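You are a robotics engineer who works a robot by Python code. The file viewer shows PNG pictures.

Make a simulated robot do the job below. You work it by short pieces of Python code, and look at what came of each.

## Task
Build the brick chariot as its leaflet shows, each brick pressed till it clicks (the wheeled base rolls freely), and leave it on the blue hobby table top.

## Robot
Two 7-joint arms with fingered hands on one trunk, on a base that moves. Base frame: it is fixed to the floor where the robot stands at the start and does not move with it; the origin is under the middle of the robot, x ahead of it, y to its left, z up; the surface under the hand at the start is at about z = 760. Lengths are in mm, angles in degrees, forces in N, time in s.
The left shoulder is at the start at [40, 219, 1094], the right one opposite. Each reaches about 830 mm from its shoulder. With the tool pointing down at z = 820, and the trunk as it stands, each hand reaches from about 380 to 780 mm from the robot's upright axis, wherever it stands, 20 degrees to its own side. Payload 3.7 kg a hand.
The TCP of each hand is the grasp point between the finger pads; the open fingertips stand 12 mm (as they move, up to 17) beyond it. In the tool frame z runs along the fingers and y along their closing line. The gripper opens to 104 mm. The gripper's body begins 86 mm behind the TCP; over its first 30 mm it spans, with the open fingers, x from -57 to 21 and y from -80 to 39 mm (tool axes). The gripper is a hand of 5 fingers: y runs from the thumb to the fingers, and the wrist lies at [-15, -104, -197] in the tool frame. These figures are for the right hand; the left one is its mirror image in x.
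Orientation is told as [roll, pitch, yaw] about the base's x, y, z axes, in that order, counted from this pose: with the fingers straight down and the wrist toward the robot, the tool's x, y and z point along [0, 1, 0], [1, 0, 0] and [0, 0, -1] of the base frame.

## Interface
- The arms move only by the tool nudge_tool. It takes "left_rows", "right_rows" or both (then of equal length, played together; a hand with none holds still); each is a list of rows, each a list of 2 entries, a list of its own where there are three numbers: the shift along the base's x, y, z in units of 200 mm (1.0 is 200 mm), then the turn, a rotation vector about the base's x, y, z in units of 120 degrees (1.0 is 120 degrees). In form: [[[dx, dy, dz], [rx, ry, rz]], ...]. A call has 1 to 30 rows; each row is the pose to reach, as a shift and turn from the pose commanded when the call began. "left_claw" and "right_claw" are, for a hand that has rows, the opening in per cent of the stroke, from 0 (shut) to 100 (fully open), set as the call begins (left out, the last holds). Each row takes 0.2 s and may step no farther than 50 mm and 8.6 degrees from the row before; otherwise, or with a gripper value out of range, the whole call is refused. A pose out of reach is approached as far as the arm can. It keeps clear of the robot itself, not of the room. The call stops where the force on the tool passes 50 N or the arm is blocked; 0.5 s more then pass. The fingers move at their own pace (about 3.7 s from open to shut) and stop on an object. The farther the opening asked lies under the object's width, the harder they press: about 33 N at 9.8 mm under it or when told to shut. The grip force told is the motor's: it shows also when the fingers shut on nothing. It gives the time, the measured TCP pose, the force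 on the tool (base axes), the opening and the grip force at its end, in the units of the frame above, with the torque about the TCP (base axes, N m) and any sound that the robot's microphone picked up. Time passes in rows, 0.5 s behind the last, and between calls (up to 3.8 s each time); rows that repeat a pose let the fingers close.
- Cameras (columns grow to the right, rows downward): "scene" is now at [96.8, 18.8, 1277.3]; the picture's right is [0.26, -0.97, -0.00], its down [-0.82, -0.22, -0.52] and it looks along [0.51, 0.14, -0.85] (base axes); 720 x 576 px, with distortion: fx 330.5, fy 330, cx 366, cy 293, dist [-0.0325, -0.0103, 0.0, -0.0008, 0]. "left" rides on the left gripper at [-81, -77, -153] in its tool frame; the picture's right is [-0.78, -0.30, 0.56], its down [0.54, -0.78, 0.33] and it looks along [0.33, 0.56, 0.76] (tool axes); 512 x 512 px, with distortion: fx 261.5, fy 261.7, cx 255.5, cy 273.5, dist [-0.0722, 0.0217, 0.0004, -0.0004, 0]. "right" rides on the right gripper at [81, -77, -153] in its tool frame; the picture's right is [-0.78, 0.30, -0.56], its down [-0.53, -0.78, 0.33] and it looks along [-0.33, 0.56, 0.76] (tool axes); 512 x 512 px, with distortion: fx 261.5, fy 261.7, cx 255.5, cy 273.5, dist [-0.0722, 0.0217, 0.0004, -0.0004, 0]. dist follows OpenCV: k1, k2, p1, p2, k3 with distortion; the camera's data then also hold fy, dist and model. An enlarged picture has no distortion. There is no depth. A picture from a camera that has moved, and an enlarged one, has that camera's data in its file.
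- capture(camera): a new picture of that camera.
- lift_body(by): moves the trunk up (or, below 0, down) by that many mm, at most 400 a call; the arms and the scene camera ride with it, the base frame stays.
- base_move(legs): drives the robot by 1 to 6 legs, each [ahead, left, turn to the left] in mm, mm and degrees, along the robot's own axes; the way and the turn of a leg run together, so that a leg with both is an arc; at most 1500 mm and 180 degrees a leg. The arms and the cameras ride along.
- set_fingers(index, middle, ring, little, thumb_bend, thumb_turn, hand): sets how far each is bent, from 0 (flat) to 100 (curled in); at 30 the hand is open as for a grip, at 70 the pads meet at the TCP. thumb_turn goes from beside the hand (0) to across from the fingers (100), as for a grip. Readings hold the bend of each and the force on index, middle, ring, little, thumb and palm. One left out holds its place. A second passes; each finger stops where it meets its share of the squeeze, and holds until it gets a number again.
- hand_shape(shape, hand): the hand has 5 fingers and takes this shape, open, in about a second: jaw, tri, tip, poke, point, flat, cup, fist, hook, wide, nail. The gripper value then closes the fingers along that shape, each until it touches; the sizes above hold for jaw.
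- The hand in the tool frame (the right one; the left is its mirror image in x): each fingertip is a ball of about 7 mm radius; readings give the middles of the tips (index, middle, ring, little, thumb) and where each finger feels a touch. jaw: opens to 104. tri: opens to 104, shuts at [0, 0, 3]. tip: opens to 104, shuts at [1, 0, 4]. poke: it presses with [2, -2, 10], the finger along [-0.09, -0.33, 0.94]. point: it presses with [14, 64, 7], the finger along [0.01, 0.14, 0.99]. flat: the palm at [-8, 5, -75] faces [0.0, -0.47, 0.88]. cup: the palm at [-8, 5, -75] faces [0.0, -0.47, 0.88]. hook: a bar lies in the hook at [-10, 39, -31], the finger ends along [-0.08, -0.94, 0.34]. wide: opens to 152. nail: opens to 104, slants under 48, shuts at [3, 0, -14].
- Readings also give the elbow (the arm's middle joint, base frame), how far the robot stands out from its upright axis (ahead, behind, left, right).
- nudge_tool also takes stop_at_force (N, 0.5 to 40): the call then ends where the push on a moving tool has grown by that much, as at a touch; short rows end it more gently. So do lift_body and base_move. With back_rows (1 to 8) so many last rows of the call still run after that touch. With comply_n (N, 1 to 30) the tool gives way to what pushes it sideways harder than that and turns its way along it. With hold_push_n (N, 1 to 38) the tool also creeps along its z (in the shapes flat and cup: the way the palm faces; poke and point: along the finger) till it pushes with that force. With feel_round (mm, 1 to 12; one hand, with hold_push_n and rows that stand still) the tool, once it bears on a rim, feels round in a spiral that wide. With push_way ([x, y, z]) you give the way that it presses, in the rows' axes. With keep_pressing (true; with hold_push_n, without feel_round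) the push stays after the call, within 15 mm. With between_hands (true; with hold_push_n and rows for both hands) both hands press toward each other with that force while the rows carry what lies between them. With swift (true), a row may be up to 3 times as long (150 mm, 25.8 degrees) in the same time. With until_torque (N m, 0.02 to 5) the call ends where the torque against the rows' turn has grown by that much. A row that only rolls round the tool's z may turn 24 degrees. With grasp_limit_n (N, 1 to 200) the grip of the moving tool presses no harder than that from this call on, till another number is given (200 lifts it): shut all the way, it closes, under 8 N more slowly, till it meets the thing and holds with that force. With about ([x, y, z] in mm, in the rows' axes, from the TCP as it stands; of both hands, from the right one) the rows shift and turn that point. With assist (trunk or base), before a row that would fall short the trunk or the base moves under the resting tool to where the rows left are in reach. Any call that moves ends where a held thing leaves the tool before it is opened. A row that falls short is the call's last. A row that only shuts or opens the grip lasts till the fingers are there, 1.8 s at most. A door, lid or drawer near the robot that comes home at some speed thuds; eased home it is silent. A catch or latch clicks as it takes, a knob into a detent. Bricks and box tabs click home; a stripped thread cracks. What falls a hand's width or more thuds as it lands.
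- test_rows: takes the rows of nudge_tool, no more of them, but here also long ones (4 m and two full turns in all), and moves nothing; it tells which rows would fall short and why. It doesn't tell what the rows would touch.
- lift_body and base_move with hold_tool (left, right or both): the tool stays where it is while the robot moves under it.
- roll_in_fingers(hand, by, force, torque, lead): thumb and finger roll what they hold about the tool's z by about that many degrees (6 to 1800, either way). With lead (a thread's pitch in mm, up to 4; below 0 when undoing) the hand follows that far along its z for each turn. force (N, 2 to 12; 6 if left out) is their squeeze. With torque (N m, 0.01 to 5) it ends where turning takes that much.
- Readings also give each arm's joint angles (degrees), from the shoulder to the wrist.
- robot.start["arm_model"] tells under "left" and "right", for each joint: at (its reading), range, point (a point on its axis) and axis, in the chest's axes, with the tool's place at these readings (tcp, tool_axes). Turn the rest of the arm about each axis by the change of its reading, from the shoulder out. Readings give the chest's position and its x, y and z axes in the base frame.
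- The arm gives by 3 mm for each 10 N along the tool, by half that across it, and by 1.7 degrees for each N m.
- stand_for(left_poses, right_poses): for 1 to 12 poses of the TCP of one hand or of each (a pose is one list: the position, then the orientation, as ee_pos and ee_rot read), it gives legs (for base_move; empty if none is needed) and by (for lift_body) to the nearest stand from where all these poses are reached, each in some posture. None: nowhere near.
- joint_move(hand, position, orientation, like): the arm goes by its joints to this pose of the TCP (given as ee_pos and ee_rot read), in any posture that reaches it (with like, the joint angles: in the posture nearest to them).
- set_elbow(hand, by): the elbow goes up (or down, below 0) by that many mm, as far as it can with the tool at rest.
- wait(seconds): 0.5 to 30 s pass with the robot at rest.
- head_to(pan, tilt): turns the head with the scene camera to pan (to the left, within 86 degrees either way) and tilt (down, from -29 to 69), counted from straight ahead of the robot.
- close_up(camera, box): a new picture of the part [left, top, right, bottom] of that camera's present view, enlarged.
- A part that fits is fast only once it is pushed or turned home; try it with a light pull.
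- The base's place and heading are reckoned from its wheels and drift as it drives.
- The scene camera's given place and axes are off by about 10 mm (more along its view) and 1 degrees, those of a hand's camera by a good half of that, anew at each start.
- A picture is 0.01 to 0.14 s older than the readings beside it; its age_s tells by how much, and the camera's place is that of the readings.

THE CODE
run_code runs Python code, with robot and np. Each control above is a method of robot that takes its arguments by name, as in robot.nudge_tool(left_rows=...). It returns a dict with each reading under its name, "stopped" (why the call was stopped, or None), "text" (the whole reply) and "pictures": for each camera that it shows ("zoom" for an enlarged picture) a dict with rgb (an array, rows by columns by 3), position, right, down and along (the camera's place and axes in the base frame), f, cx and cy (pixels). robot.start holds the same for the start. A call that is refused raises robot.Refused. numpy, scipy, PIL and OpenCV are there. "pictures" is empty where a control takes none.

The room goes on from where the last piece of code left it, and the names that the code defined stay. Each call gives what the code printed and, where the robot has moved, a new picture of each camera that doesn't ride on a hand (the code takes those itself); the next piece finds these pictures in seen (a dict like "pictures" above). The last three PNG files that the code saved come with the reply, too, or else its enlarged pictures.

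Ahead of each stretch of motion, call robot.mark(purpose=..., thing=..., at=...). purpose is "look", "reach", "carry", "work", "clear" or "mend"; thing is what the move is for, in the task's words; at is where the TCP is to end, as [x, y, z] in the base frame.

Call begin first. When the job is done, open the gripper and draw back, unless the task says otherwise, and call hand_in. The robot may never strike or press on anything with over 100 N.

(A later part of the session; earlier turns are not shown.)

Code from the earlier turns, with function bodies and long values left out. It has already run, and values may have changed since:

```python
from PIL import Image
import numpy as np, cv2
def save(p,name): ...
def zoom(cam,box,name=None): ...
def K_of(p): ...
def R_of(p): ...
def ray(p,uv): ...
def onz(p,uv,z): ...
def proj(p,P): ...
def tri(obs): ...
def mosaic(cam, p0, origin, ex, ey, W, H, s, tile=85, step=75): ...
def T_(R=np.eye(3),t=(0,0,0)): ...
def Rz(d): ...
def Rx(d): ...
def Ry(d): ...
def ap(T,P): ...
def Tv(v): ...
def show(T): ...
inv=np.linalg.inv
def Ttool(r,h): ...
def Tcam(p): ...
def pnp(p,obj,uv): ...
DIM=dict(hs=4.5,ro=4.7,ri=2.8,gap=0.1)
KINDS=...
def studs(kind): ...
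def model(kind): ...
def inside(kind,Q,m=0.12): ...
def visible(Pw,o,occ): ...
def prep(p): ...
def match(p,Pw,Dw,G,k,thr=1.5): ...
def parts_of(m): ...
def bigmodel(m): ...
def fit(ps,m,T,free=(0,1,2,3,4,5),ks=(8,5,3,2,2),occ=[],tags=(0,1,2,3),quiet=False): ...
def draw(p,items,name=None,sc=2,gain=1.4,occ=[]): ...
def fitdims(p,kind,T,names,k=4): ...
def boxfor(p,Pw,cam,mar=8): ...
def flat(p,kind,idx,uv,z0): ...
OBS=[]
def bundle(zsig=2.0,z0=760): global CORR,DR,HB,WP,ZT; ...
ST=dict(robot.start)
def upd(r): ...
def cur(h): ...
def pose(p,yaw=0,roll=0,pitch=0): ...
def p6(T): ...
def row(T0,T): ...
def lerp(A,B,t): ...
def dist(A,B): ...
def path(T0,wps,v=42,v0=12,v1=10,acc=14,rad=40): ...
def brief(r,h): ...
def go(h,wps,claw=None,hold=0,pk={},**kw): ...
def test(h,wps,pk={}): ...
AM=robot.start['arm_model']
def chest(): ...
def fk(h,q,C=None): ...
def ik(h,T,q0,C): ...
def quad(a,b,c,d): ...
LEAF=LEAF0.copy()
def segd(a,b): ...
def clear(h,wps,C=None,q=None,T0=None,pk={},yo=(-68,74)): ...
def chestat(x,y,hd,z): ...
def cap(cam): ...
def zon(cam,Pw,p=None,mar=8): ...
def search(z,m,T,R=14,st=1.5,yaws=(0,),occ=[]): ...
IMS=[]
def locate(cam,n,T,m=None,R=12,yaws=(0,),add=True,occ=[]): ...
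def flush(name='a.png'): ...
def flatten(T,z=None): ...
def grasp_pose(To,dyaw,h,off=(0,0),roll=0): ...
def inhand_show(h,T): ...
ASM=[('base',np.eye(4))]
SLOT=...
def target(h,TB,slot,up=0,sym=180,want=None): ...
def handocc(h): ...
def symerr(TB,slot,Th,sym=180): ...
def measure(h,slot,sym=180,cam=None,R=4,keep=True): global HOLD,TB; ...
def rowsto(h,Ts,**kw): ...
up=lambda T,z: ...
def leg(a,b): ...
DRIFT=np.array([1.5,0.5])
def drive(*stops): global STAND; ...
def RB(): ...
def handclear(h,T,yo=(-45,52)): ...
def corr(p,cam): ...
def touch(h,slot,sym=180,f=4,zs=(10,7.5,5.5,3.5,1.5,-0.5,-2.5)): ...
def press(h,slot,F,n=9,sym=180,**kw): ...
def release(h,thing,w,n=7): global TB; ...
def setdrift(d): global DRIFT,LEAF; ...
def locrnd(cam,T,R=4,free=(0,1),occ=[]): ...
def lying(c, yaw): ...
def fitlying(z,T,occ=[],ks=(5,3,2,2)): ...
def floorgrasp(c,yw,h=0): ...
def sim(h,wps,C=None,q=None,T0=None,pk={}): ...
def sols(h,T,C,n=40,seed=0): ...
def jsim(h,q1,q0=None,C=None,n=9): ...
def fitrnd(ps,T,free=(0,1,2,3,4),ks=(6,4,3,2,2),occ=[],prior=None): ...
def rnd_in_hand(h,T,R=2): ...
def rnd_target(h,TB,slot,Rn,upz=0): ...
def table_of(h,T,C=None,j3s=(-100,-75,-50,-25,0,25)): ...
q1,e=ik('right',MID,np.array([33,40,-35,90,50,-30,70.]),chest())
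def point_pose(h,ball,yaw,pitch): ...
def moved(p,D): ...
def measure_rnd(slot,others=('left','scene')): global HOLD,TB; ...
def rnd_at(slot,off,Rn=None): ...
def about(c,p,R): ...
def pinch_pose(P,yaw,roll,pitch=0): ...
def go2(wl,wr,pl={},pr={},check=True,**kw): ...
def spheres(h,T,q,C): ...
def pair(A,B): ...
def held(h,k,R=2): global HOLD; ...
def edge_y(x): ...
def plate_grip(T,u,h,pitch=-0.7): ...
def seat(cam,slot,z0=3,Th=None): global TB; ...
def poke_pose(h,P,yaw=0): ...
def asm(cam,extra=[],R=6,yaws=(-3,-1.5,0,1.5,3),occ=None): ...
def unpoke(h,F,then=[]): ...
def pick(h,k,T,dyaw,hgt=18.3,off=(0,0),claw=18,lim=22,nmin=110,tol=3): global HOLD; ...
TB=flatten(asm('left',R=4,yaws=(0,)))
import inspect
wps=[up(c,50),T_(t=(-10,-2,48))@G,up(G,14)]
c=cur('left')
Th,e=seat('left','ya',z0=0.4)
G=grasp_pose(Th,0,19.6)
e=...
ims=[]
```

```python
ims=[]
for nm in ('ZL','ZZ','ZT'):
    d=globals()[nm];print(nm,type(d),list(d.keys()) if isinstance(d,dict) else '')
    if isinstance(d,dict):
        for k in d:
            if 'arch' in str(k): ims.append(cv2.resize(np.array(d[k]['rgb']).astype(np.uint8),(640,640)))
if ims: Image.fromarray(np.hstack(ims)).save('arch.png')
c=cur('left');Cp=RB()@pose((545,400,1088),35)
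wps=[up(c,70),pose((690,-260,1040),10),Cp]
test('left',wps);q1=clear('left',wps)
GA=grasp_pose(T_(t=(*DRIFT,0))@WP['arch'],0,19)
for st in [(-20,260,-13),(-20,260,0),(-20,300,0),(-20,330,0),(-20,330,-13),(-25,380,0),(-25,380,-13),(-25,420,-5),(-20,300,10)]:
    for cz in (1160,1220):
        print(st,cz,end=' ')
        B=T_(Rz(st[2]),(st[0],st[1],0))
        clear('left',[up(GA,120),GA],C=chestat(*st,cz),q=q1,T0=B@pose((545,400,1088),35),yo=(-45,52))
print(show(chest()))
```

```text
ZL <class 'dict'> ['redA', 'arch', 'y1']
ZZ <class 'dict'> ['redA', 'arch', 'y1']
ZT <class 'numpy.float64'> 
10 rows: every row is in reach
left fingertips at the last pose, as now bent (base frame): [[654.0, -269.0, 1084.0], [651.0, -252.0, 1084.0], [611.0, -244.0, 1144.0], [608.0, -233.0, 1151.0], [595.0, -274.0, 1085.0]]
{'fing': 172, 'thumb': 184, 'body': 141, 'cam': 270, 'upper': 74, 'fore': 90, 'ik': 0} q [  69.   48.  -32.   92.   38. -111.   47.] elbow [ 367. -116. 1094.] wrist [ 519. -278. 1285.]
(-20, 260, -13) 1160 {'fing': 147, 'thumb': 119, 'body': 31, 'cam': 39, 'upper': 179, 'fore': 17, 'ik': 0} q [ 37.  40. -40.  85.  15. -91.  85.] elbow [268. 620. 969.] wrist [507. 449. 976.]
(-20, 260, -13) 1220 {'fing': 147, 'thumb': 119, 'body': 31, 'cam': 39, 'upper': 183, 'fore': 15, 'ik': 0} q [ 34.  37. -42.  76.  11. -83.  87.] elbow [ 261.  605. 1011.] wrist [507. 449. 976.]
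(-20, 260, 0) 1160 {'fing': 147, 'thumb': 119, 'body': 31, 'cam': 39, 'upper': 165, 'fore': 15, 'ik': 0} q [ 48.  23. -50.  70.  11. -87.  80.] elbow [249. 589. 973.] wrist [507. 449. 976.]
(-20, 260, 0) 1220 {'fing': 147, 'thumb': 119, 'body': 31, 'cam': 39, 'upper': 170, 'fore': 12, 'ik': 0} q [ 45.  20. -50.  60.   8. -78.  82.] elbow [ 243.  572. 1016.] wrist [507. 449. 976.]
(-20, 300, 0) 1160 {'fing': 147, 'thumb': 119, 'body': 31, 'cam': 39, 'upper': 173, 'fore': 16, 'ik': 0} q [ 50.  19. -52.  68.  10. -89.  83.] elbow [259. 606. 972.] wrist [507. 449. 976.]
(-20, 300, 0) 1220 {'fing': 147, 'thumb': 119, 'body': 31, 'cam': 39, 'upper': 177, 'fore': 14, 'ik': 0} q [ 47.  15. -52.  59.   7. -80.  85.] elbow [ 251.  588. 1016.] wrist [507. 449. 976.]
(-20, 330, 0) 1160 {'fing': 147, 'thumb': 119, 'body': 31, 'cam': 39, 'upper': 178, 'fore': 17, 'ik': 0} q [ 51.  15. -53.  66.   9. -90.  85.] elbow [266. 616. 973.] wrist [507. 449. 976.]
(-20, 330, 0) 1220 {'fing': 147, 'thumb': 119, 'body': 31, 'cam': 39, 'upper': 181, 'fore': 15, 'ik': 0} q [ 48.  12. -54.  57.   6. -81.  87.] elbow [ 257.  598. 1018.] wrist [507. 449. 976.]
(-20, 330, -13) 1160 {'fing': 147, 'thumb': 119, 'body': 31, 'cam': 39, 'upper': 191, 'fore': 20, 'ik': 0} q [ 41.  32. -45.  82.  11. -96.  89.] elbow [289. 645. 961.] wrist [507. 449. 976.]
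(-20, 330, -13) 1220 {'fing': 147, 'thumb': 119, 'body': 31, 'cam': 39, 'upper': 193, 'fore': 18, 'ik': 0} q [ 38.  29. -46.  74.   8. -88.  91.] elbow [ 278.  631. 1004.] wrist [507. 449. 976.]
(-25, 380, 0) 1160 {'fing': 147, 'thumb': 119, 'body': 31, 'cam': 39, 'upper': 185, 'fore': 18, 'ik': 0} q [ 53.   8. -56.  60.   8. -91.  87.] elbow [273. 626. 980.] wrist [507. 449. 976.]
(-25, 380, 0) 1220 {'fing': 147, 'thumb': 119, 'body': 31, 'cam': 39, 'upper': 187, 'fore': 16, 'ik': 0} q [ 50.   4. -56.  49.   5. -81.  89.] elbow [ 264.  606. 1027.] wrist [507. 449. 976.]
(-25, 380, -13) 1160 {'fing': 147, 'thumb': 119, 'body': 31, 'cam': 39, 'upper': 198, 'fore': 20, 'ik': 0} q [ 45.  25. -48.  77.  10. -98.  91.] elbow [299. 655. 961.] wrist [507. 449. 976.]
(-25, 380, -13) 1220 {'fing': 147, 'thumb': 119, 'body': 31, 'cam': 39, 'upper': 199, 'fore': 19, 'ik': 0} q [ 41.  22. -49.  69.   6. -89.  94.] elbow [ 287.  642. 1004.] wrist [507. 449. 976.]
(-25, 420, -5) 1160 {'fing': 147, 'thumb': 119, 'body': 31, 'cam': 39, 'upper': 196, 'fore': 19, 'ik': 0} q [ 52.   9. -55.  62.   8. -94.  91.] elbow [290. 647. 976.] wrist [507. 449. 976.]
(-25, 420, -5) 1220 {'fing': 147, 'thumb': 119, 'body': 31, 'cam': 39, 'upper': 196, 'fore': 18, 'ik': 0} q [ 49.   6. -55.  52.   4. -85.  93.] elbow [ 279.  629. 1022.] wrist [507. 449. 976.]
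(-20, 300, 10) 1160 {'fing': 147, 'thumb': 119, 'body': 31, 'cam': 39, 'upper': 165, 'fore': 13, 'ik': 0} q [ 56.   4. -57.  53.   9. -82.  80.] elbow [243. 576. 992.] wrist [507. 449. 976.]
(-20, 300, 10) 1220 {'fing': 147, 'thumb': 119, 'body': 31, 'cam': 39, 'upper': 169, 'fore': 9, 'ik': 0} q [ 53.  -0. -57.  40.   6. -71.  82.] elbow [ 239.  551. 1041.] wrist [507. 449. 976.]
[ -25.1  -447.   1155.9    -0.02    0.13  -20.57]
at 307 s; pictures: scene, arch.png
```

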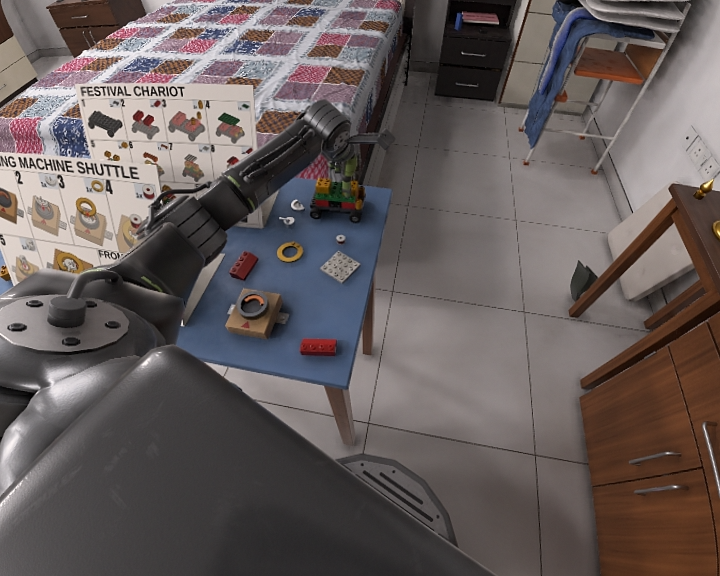

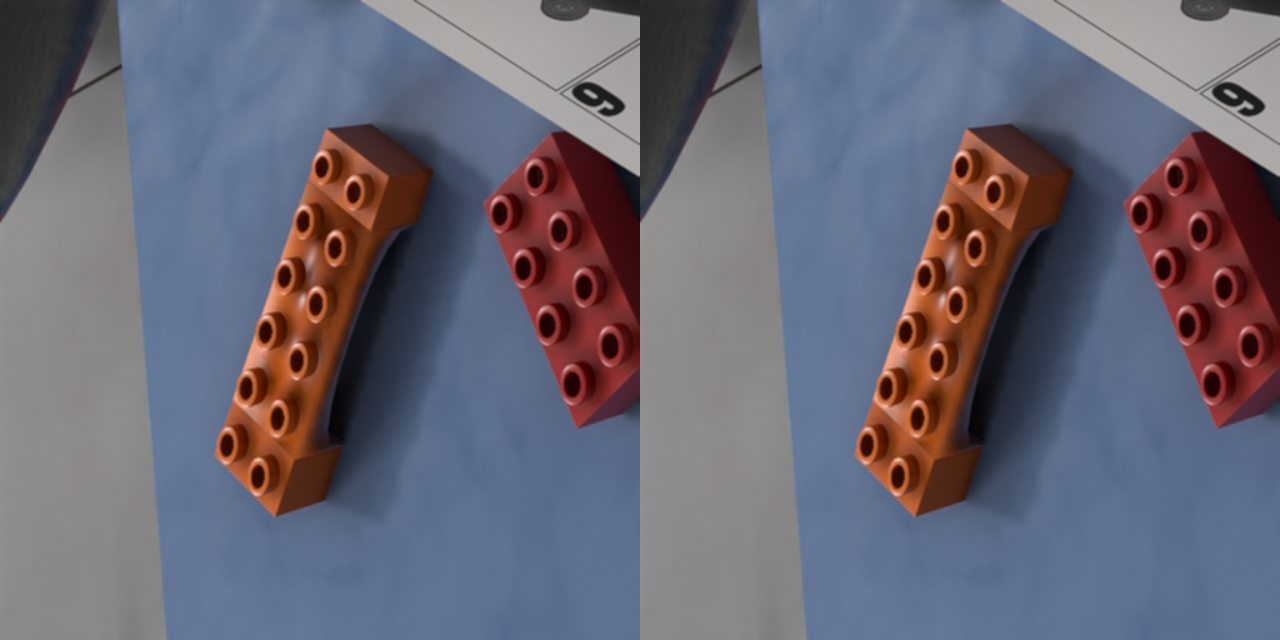

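```python
print([j['range'] for j in AM['left']['joints']] if 'joints' in AM['left'] else AM['left'])
for st in [(-28,300,-20),(-28,300,-13),(-28,260,-20)]:
    leg(ST['robot x, y, heading'],st)
    for ro in (0,-5,5):
        GA=grasp_pose(T_(t=(*DRIFT,0))@WP['arch'],0,19,roll=ro)
        print(st,ro,end=' ')
        B=T_(Rz(st[2]),(st[0],st[1],0))
        clear('left',[up(GA,120),GA],C=chestat(*st,1160),q=q1,T0=B@pose((545,400,1088),35),yo=(-45,52))
print(ST['right_elbow'] if 'right_elbow' in ST else '', [ (k,ST[k]) for k in ST if 'stand' in k or 'reach' in k])
```

```text
{'at': [85.03, 18.38, -48.13, 81.43, 45.66, -103.94, 42.26], 'range': [[-66.0, 170.0], [-23.0, 147.0], [-147.0, 147.0], [2.0, 144.0], [-164.0, 164.0], [-115.0, 115.0], [-172.0, 172.0]], 'point': [[37.5, 151.5, 0.6], [37.5, 220.0, 0.5], [127.5, 250.0, -7.1], [343.3, 305.9, -12.1], [401.2, 253.2, 43.1], [486.4, 123.5, 167.9], [519.6, 123.5, 124.1]], 'axis': [[0.0, -1.0, 0.0008], [0.0844, 0.0008, 0.9964], [-0.9456, -0.3153, 0.0803], [0.1469, -0.634, -0.7593], [-0.4279, 0.6513, -0.6266], [-0.5352, -0.7413, -0.405], [-0.6038, 0.0005, 0.7971]], 'slides': [False, False, False, False, False, False, False], 'tcp': [591.4, 108.3, -29.1], 'tool_axes': [[-0.0012, 1.0, -0.0015], [1.0, 0.0012, 0.0025], [0.0025, -0.0015, -1.0]]}
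leg [-261.  701.] 0.7 table leg clearance 36
(-28, 300, -20) 0 {'fing': 132, 'thumb': 119, 'body': 31, 'cam': 39, 'upper': 189, 'fore': 19, 'ik': 0} q [ 33.  44. -37.  89.  16. -95.  90.] elbow [288. 644. 970.] wrist [507. 449. 976.]
(-28, 300, -20) -5 {'fing': 132, 'thumb': 119, 'body': 29, 'cam': 54, 'upper': 189, 'fore': 19, 'ik': 0} q [ 29.  46. -35.  92.  15. -91.  93.] elbow [276. 656. 967.] wrist [494. 460. 974.]
(-28, 300, -20) 5 {'fing': 132, 'thumb': 116, 'body': 36, 'cam': 24, 'upper': 178, 'fore': 19, 'ik': 0} q [ 36.  42. -40.  85.  16. -98.  88.] elbow [300. 632. 974.] wrist [520. 437. 977.]
leg [-218.  716.] 7.7 table leg clearance 28
(-28, 300, -13) 0 {'fing': 147, 'thumb': 119, 'body': 31, 'cam': 39, 'upper': 184, 'fore': 18, 'ik': 0} q [ 40.  35. -43.  81.  13. -93.  87.] elbow [276. 630. 966.] wrist [507. 449. 976.]
(-28, 300, -13) -5 {'fing': 148, 'thumb': 119, 'body': 29, 'cam': 54, 'upper': 198, 'fore': 19, 'ik': 0} q [ 37.  37. -41.  85.  12. -90.  90.] elbow [264. 642. 960.] wrist [494. 460. 974.]
(-28, 300, -13) 5 {'fing': 143, 'thumb': 116, 'body': 36, 'cam': 24, 'upper': 169, 'fore': 17, 'ik': 0} q [ 43.  33. -46.  77.  13. -96.  84.] elbow [288. 617. 972.] wrist [520. 437. 977.]
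leg [-247.  664.] 0.7 table leg clearance 36
(-28, 260, -20) 0 {'fing': 98, 'thumb': 115, 'body': 31, 'cam': 39, 'upper': 155, 'fore': 18, 'ik': 0} q [ 29.  49. -34.  89.  18. -91.  89.] elbow [276. 630. 979.] wrist [507. 449. 976.]
(-28, 260, -20) -5 {'fing': 98, 'thumb': 115, 'body': 30, 'cam': 54, 'upper': 156, 'fore': 19, 'ik': 0} q [ 25.  50. -31.  92.  18. -87.  92.] elbow [263. 641. 977.] wrist [494. 460. 974.]
(-28, 260, -20) 5 {'fing': 98, 'thumb': 116, 'body': 37, 'cam': 24, 'upper': 154, 'fore': 18, 'ik': 0} q [ 33.  47. -37.  86.  18. -95.  86.] elbow [288. 617. 981.] wrist [520. 437. 977.]
[27.1, -969.9, 1170.8] [('stands out', [674.0, 348.0, 509.0, 542.0])]
at 307 s; pictures: none, as the robot has not moved
```

```python
c=cur('left');Cp=RB()@pose((545,400,1088),38)
wps=[up(c,70),pose((680,-260,1020),10),Cp]
r=test('left',wps);assert 'every row is in reach' in r['text']
GA=grasp_pose(T_(t=(*DRIFT,0))@WP['arch'],0,19)
robot.mark(purpose='reach',thing='orange arch brick',at=GA[:3,3].tolist())
r=go('left',wps,pk=dict(v=45,v0=12,v1=14,acc=14,rad=40))
TBs=asm('scene');TB_before=TBs.copy()
assert cur('left')[2,3]>1080 and cur('right')[2,3]>1080
r=drive((-28,305,-17))
flush()
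```

```text
9 rows: every row is in reach
left fingertips at the last pose, as now bent (base frame): [[654.0, -267.0, 1084.0], [650.0, -251.0, 1084.0], [610.0, -245.0, 1144.0], [606.0, -234.0, 1151.0], [595.0, -276.0, 1085.0]]
t 309.6 stopped None pos [624.8, -266.3, 1086.3] [0.0, -0.3, 17.1] F [0.1, 0.4, 0.6] w 44.2 gf 0.0 elbow [367.1, -119.6, 1093.1]
    {"left joints allow a turn about the tool's z of": [120.0, -90.0]}
scene asm fit [ 696.5  -226.03  782.61   -0.11   -0.01    4.39] n 1481 med 0.23
leg [-244.  713.] 3.7 table leg clearance 32
t 313.9 None [-32.0, 314.5, -16.1] None
at 314 s; pictures: scene, a.png
```

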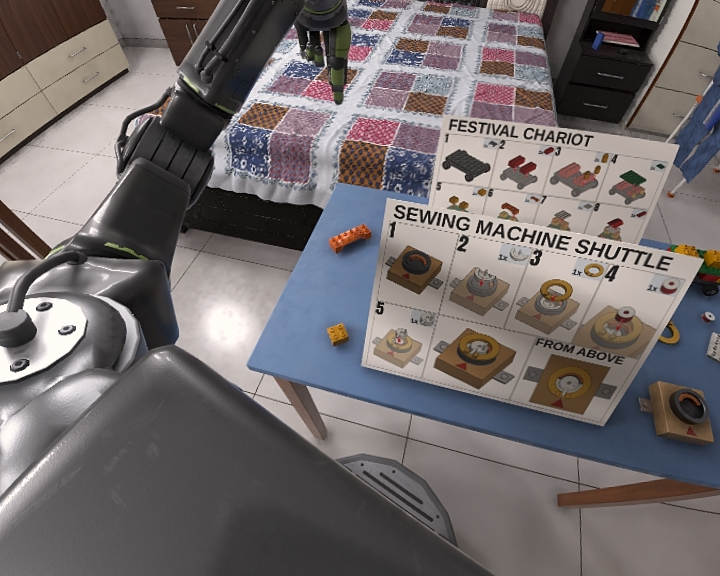

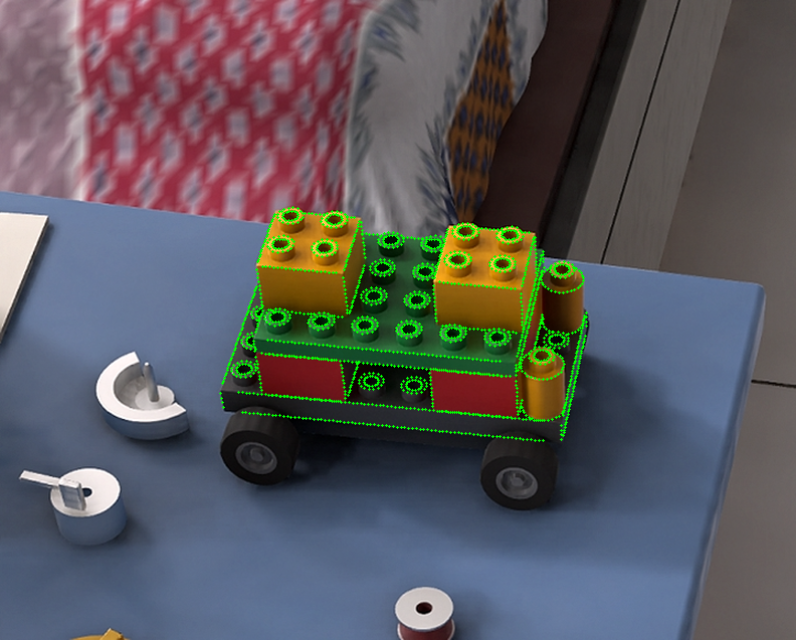

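```python
TA=locate('scene','arch',T_(t=(*DRIFT,0))@WP['arch'],m='arch',R=14,yaws=(-3,0,3),add=False)
TY3=locate('scene','y3',T_(t=(*DRIFT,0))@WP['y3'],m='yel',R=14,yaws=(-3,0,3),add=False)
print(TA[:3,3]-WP['arch'][:3,3],TY3[:3,3]-WP['y3'][:3,3])
flush()
DR_Q=DRIFT.copy()
setdrift(((TA[:2,3]-WP['arch'][:2,3])+(TY3[:2,3]-WP['y3'][:2,3]))/2)
S=cap('scene');im=np.array(S['rgb']).copy()
for p_ in proj(S,LEAF[::3]): cv2.circle(im,(int(round(p_[0])),int(round(p_[1]))),1,(0,255,0),-1)
Image.fromarray(cv2.resize(im,None,fx=1.6,fy=1.6)).save('b.png')
```

```text
scene arch fit [575.43 523.14 760.55   0.12  -0.39  49.47] n 514 med 0.18
scene y3 fit [332.88 465.99 758.81  -0.15  -0.36  40.31] n 233 med 0.25
[-12.16   8.91   0.55] [-9.64  4.04 -1.2 ]
at 314 s; pictures: a.png, b.png
```

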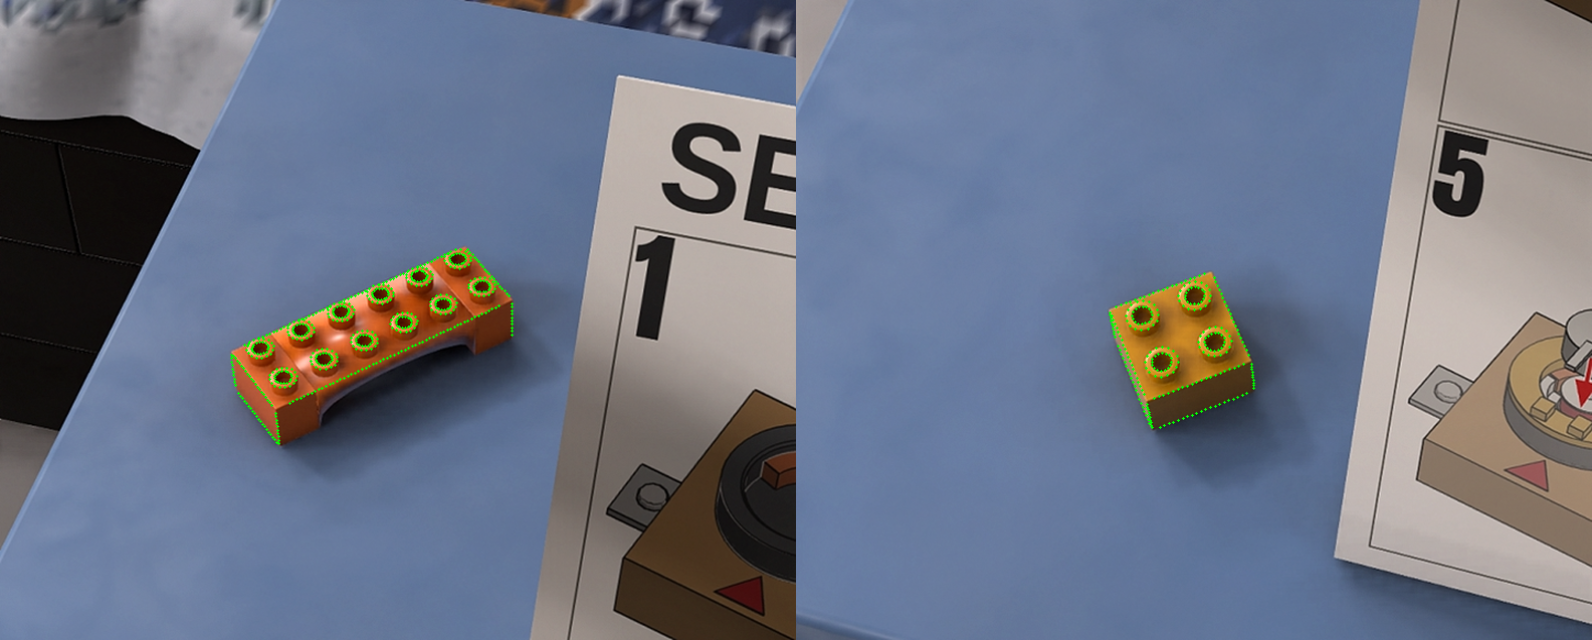

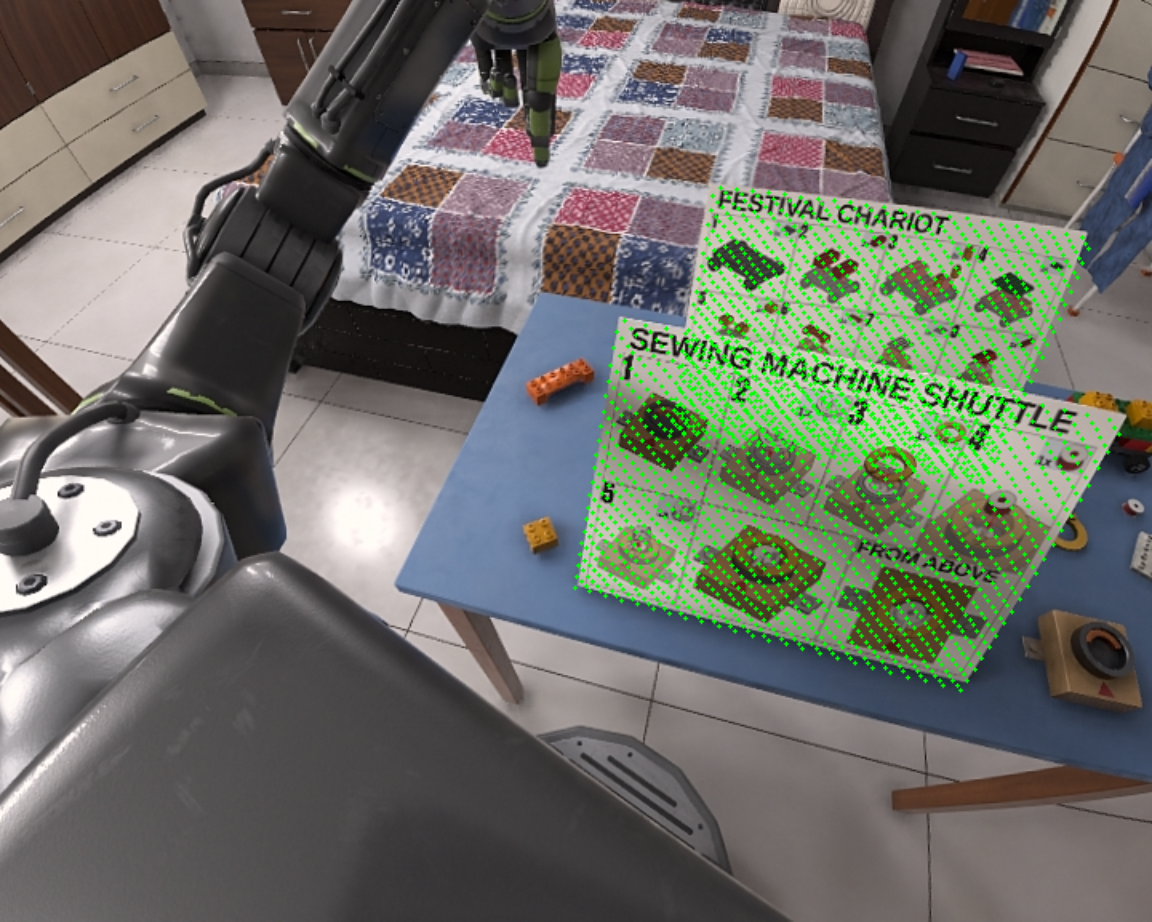

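```python
TA=flatten(TA,760)
GA=grasp_pose(TA,0,19.8)
wps=[T_(t=(0,12,130))@GA,up(GA,33)]
r=test('left',wps);assert 'every row is in reach' in r['text'];clear('left',wps+[GA],yo=(-45,52))
robot.mark(purpose='reach',thing='orange arch brick',at=GA[:3,3].tolist())
r=go('left',wps,pk=dict(v=40,v0=12,v1=8,acc=12,rad=40))
TAh=locate('left','arch',TA,m='arch',R=6,add=False,occ=handocc('left'));z=locate.z
im=np.array(z['rgb']).copy();im=cv2.resize(im,None,fx=2,fy=2)
for zz_,col in ((19.2,(0,255,0)),(14.2,(0,0,255)),(12.8,(255,255,255))):
    for y_ in np.arange(-12,13,3):
        p_=proj(z,ap(TAh,np.array([[-15.8,y_,zz_]])))[0]*2+.5;cv2.circle(im,(int(round(p_[0])),int(round(p_[1]))),1,col,-1)
Image.fromarray(im).save('b.png');flush()
```

```text
10 rows: every row is in reach
left fingertips at the last pose, as now bent (base frame): [[600.0, 541.0, 809.0], [588.0, 553.0, 809.0], [551.0, 535.0, 868.0], [542.0, 542.0, 875.0], [555.0, 502.0, 810.0]]
{'fing': 150, 'thumb': 121, 'body': 31, 'cam': 41, 'upper': 191, 'fore': 20, 'ik': 0} q [ 37.  39. -41.  88.  14. -97.  90.] elbow [277. 648. 961.] wrist [496. 453. 977.]
t 316.5 stopped None pos [574.8, 525.0, 812.8] [-0.1, -0.1, 49.4] F [0.2, 0.4, -0.4] w 44.2 gf 0.1 elbow [278.9, 653.1, 970.5]
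    {"left joints allow a turn about the tool's z of": [180.0, -100.0]}
left arch fit [575.8  524.47 759.72   0.18  -0.92  49.35] n 481 med 0.37
at 317 s; pictures: scene, b.png, a.png
```

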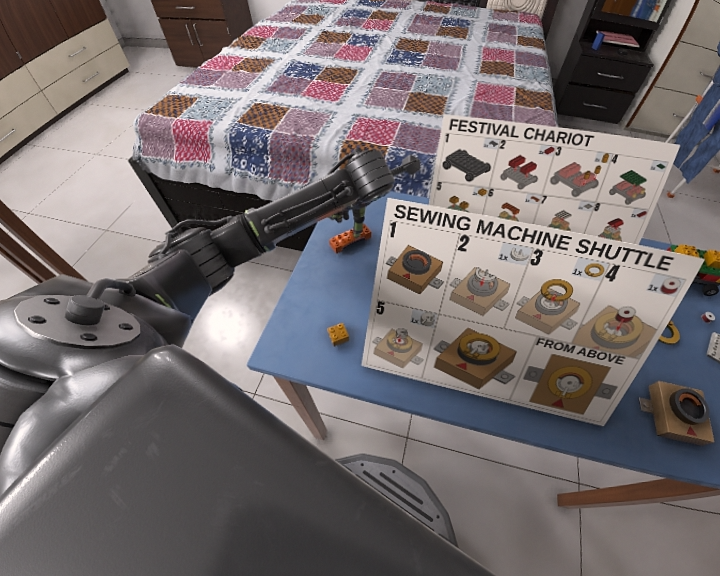

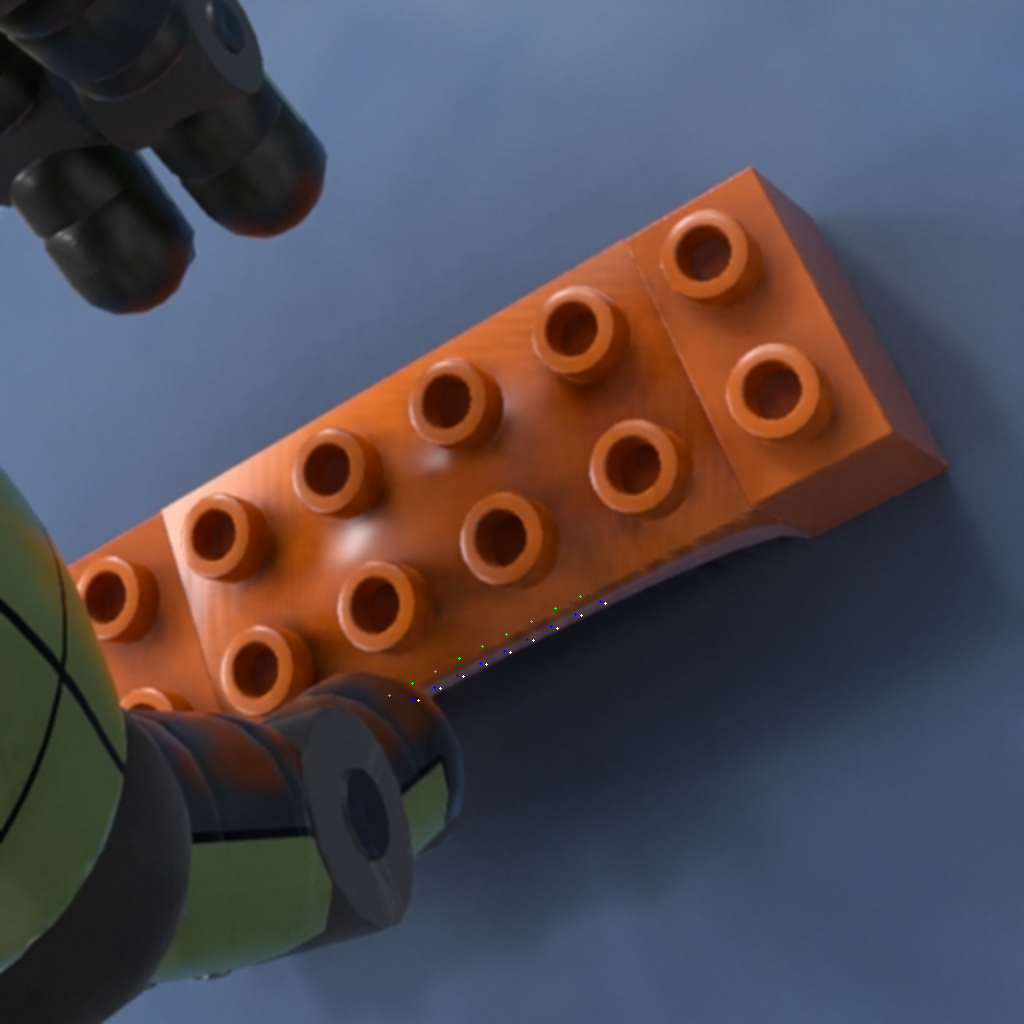

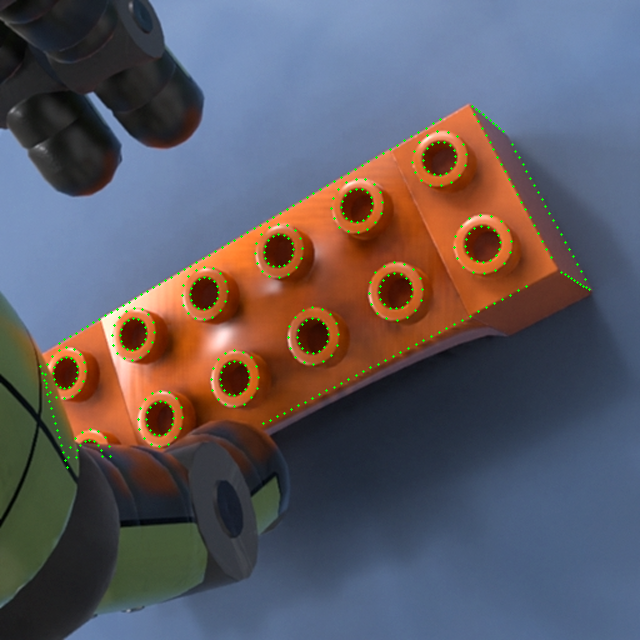

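```python
print(ST['left_fingertips'])
pick('left','arch',TAh,0,hgt=20.4,lim=16,claw=20,nmin=250);flush();print(ST['left_fingertips'])
```

```text
[[-8.9, 29.5, 4.1], [8.2, 29.9, 4.3], [25.2, -7.1, -54.4], [36.6, -7.8, -62.0], [-0.4, -30.3, 2.8]]
left part fit [575.81 524.45 759.76   0.16  -0.91  49.34] n 485 med 0.39
t 317.8 stopped None pos [574.8, 525.1, 781.0] [0.0, 0.0, 49.4] F [-0.3, 0.3, 0.8] w 44.2 gf 0.1 elbow [275.1, 649.2, 963.1]
    {"left joints allow a turn about the tool's z of": [170.0, -90.0]}
left part fit [575.28 524.46 759.61   0.24  -0.79  49.32] n 412 med 0.35
tool off by [ 0.78  0.17 -0.99]
t 319.0 stopped None pos [575.7, 523.6, 779.7] [0.0, 0.0, 49.4] F [0.9, -0.5, -0.6] w 29.3 gf 15.9 elbow [274.8, 648.6, 959.1]
    {'left_mean force': [-0.14, 0.08, 0.36], 'left_touch': [[-8.8, 15.5, 4.4], [8.8, 16.8, 3.4], None, None, [0.2, -15.0, 2.3]], 'right_mean force': [0.04, 0.34, -0.12], "left joints allow a turn about the tool's z of": [170.0, -90.0]}
left held fit [576.5  523.94 760.67   0.81   0.23  49.17] n 385 med 0.36
   in tool [  0.78  -0.39 -19.03   0.81   0.23  -0.23] [7.3, 6.3, 0.0, 0.0, 13.5, 0.0]
[[-9.2, 21.4, 4.3], [9.4, 20.9, 2.7], [24.9, -7.2, -60.8], [36.0, -8.2, -67.4], [-0.1, -20.6, 1.7]]
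at 319 s; pictures: scene, a.png
```

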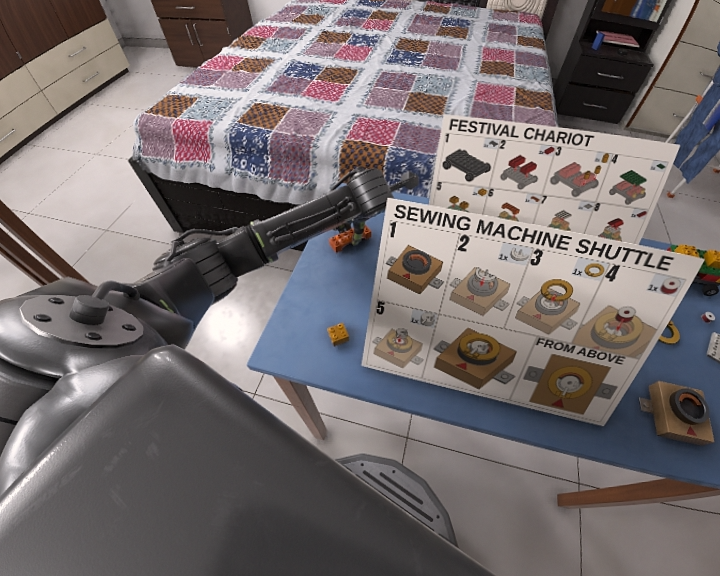

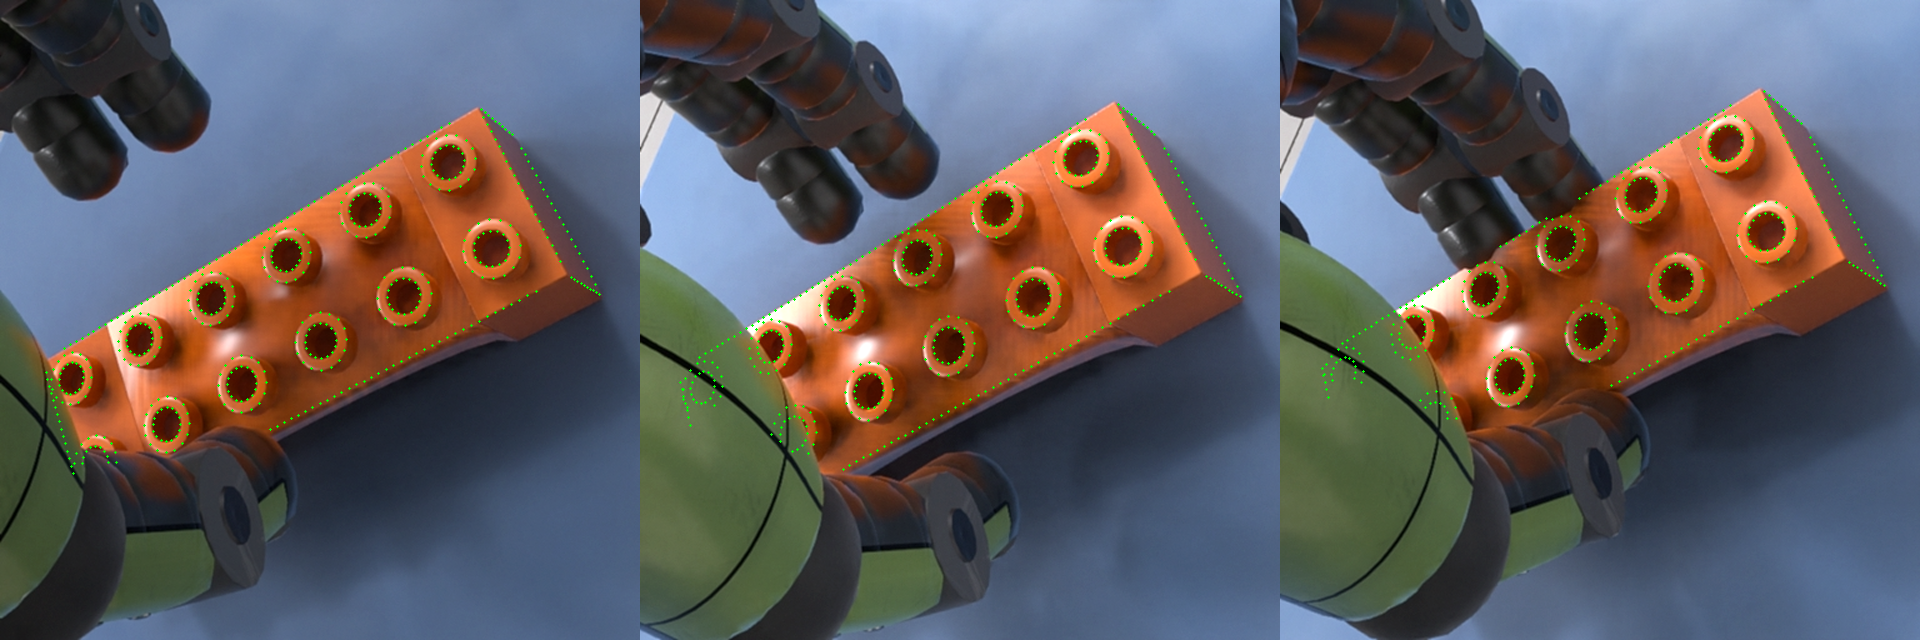

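```python
c=cur('left');Cp=RB()@pose((545,400,1092),30)
wps=[up(c,45),T_(t=(0,14,140))@c,Cp]
r=test('left',wps);assert 'every row is in reach' in r['text'];clear('left',wps,yo=(-45,52))
robot.mark(purpose='carry',thing='orange arch brick',at=target('left',TB,'arch',want=5)[:3,3].tolist())
r=go('left',wps,pk=dict(v=40,v0=8,v1=12,acc=10,rad=40))
e=held('left','arch',R=3);flush()
```

```text
11 rows: every row is in reach
left fingertips at the last pose, as now bent (base frame): [[625.0, 545.0, 1087.0], [620.0, 562.0, 1088.0], [589.0, 571.0, 1152.0], [586.0, 581.0, 1158.0], [583.0, 543.0, 1089.0]]
{'fing': 151, 'thumb': 122, 'body': 31, 'cam': 47, 'upper': 194, 'fore': 20, 'ik': 0} q [  68.   49.  -29.   93.   40. -109.   41.] elbow [ 331.  678. 1093.] wrist [ 498.  537. 1289.]
t 321.8 stopped None pos [602.9, 547.7, 1092.2] [0.1, -0.1, 13.9] F [0.4, -0.1, 0.5] w 28.7 gf 15.5 elbow [329.6, 676.2, 1095.3]
    {'left_touch': [[-9.4, 15.8, 4.9], [9.0, 16.0, 2.9], None, None, [0.9, -15.3, 1.7]], "left joints allow a turn about the tool's z of": [110.0, -100.0]}
left held fit [ 603.74  547.44 1073.26    0.93   -0.03   13.53] n 378 med 0.41
   in tool [  0.72  -0.49 -18.94   0.83   0.07  -0.37] [7.1, 6.4, 0.0, 0.0, 13.4, 0.0]
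at 322 s; pictures: scene, a.png
```

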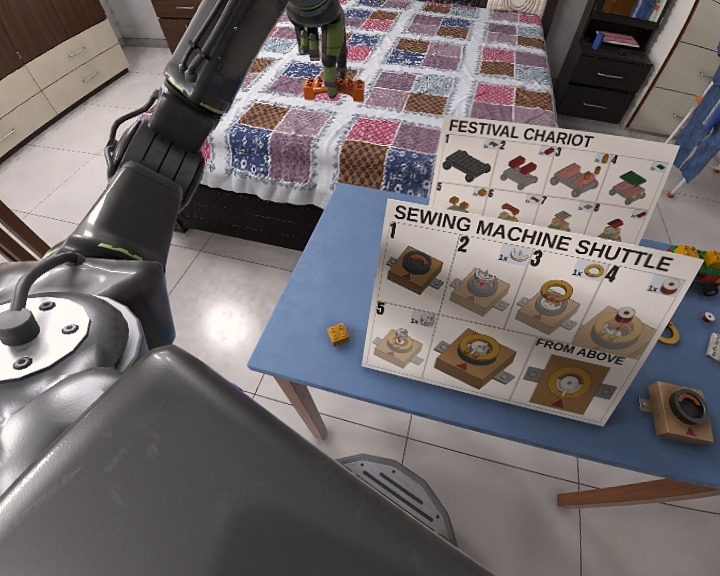

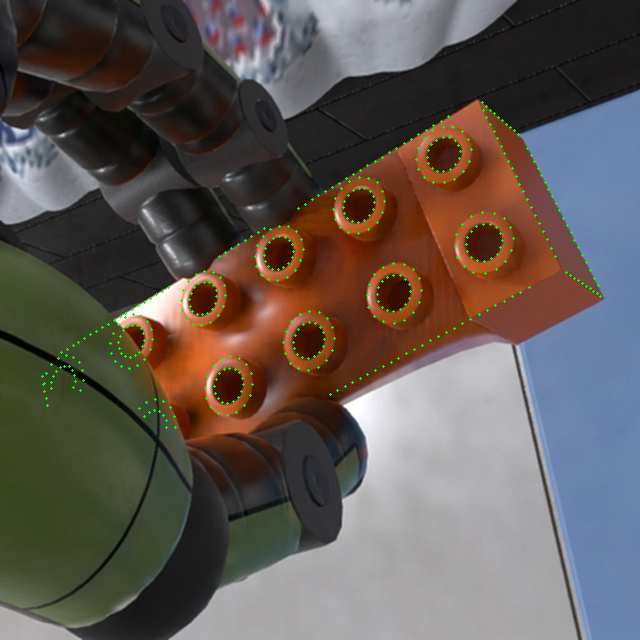

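```python
r=drive((-28,-445,-20))
e=held('left','arch',R=3)
TB=locate('scene','asm',TB_before,m=ASM,R=18,yaws=(-2,0,2),add=False,occ=handocc('left'))
print(TB[:3,3]-TB_before[:3,3]);flush()
```

```text
leg [ 239. -721.] -3.9 table leg clearance 23
t 326.4 None [-35.8, -455.4, -21.0] None
left held fit [ 616.99 -273.78 1071.89    1.08   -0.23    7.91] n 388 med 0.36
   in tool [  0.33  -0.24 -18.81   1.07  -0.13  -1.29] [7.8, 6.5, 0.0, 0.1, 14.4, 0.0]
scene asm fit [ 695.41 -218.87  782.41   -0.09   -0.03    4.78] n 1473 med 0.23
[-1.09  7.16 -0.19]
at 326 s; pictures: scene, a.png
```

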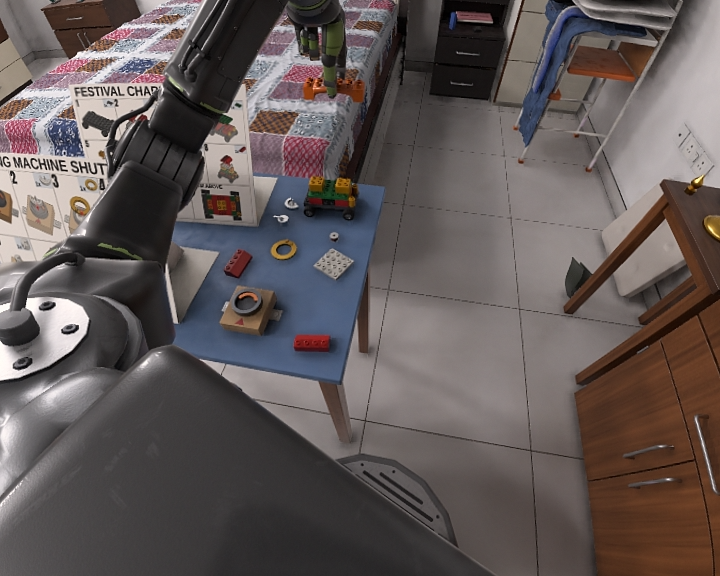

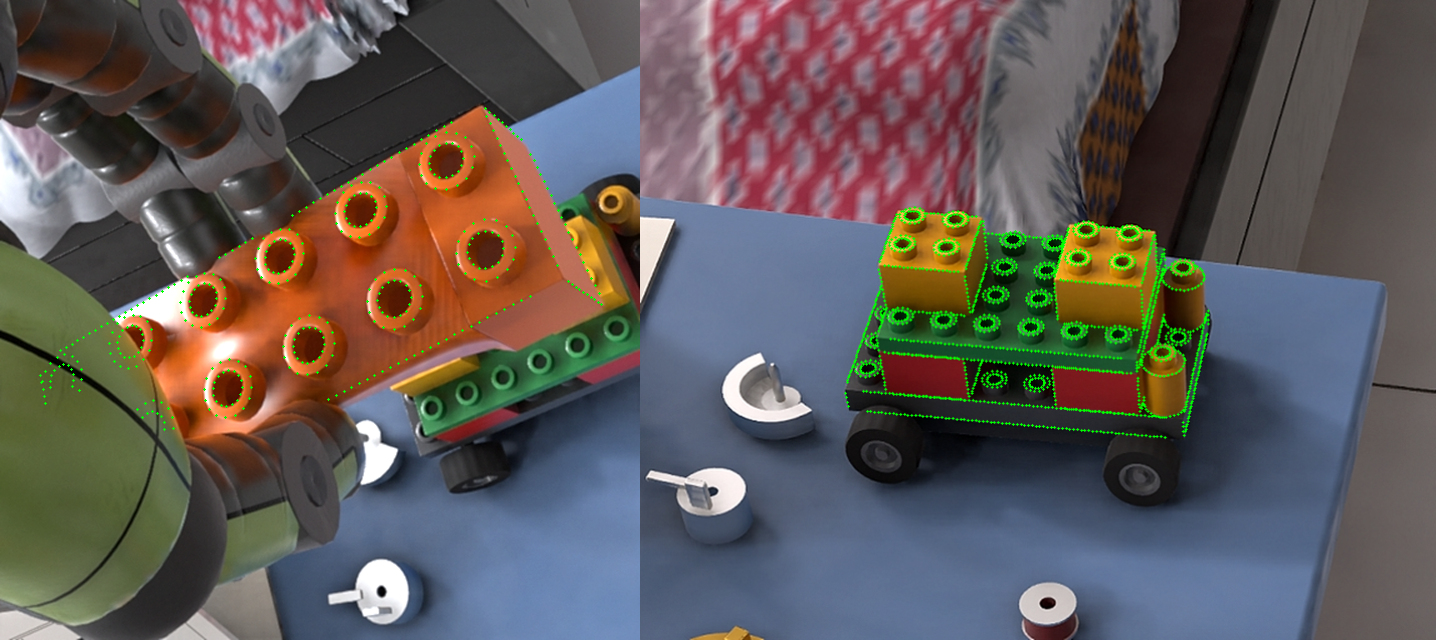

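```python
setdrift(DR_Q+(TB[:2,3]-TB_before[:2,3])-[0,1.5])
G=target('left',TB,'arch')
wps=[up(G,80),up(G,14)]
r=test('left',wps);assert 'every row is in reach' in r['text'];clear('left',wps,yo=(-45,52))
robot.mark(purpose='carry',thing='orange arch brick',at=G[:3,3].tolist())
r=go('left',wps,pk=dict(v=40,v0=10,v1=8,acc=11,rad=40))
Tb,Th=measure('left','arch',R=5);flush()
```

```text
9 rows: every row is in reach
left fingertips at the last pose, as now bent (base frame): [[716.0, -223.0, 866.0], [715.0, -207.0, 867.0], [688.0, -191.0, 934.0], [685.0, -179.0, 939.0], [674.0, -218.0, 867.0]]
{'fing': 141, 'thumb': 149, 'body': 104, 'cam': 241, 'upper': 83, 'fore': 89, 'ik': 0} q [ 46.  49. -29.  71.  37. -69.  32.] elbow [ 319. -107. 1019.] wrist [ 590. -210. 1067.]
t 328.7 stopped None pos [694.8, -218.2, 869.6] [-1.0, 0.4, 5.8] F [-0.3, 0.6, -0.1] w 27.5 gf 16.5 elbow [316.1, -106.7, 1015.6]
    {'left_touch': [[-8.2, 15.6, 4.1], [8.4, 16.4, 3.0], None, None, [-0.9, -16.5, 2.4]], "left joints allow a turn about the tool's z of": [70.0, -80.0]}
left held fit [ 694.97 -219.29  850.56    0.47    0.32    6.82] n 375 med 0.34
left asm fit [ 694.69 -220.48  783.2    -0.02    0.03    4.79] n 848 med 0.30
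  brick vs slot [ 0.35  1.14 12.96  0.49  0.29  2.03]  in tool [  0.19  -0.77 -19.05   1.46  -0.09   1.02]
at 329 s; pictures: scene, a.png
```

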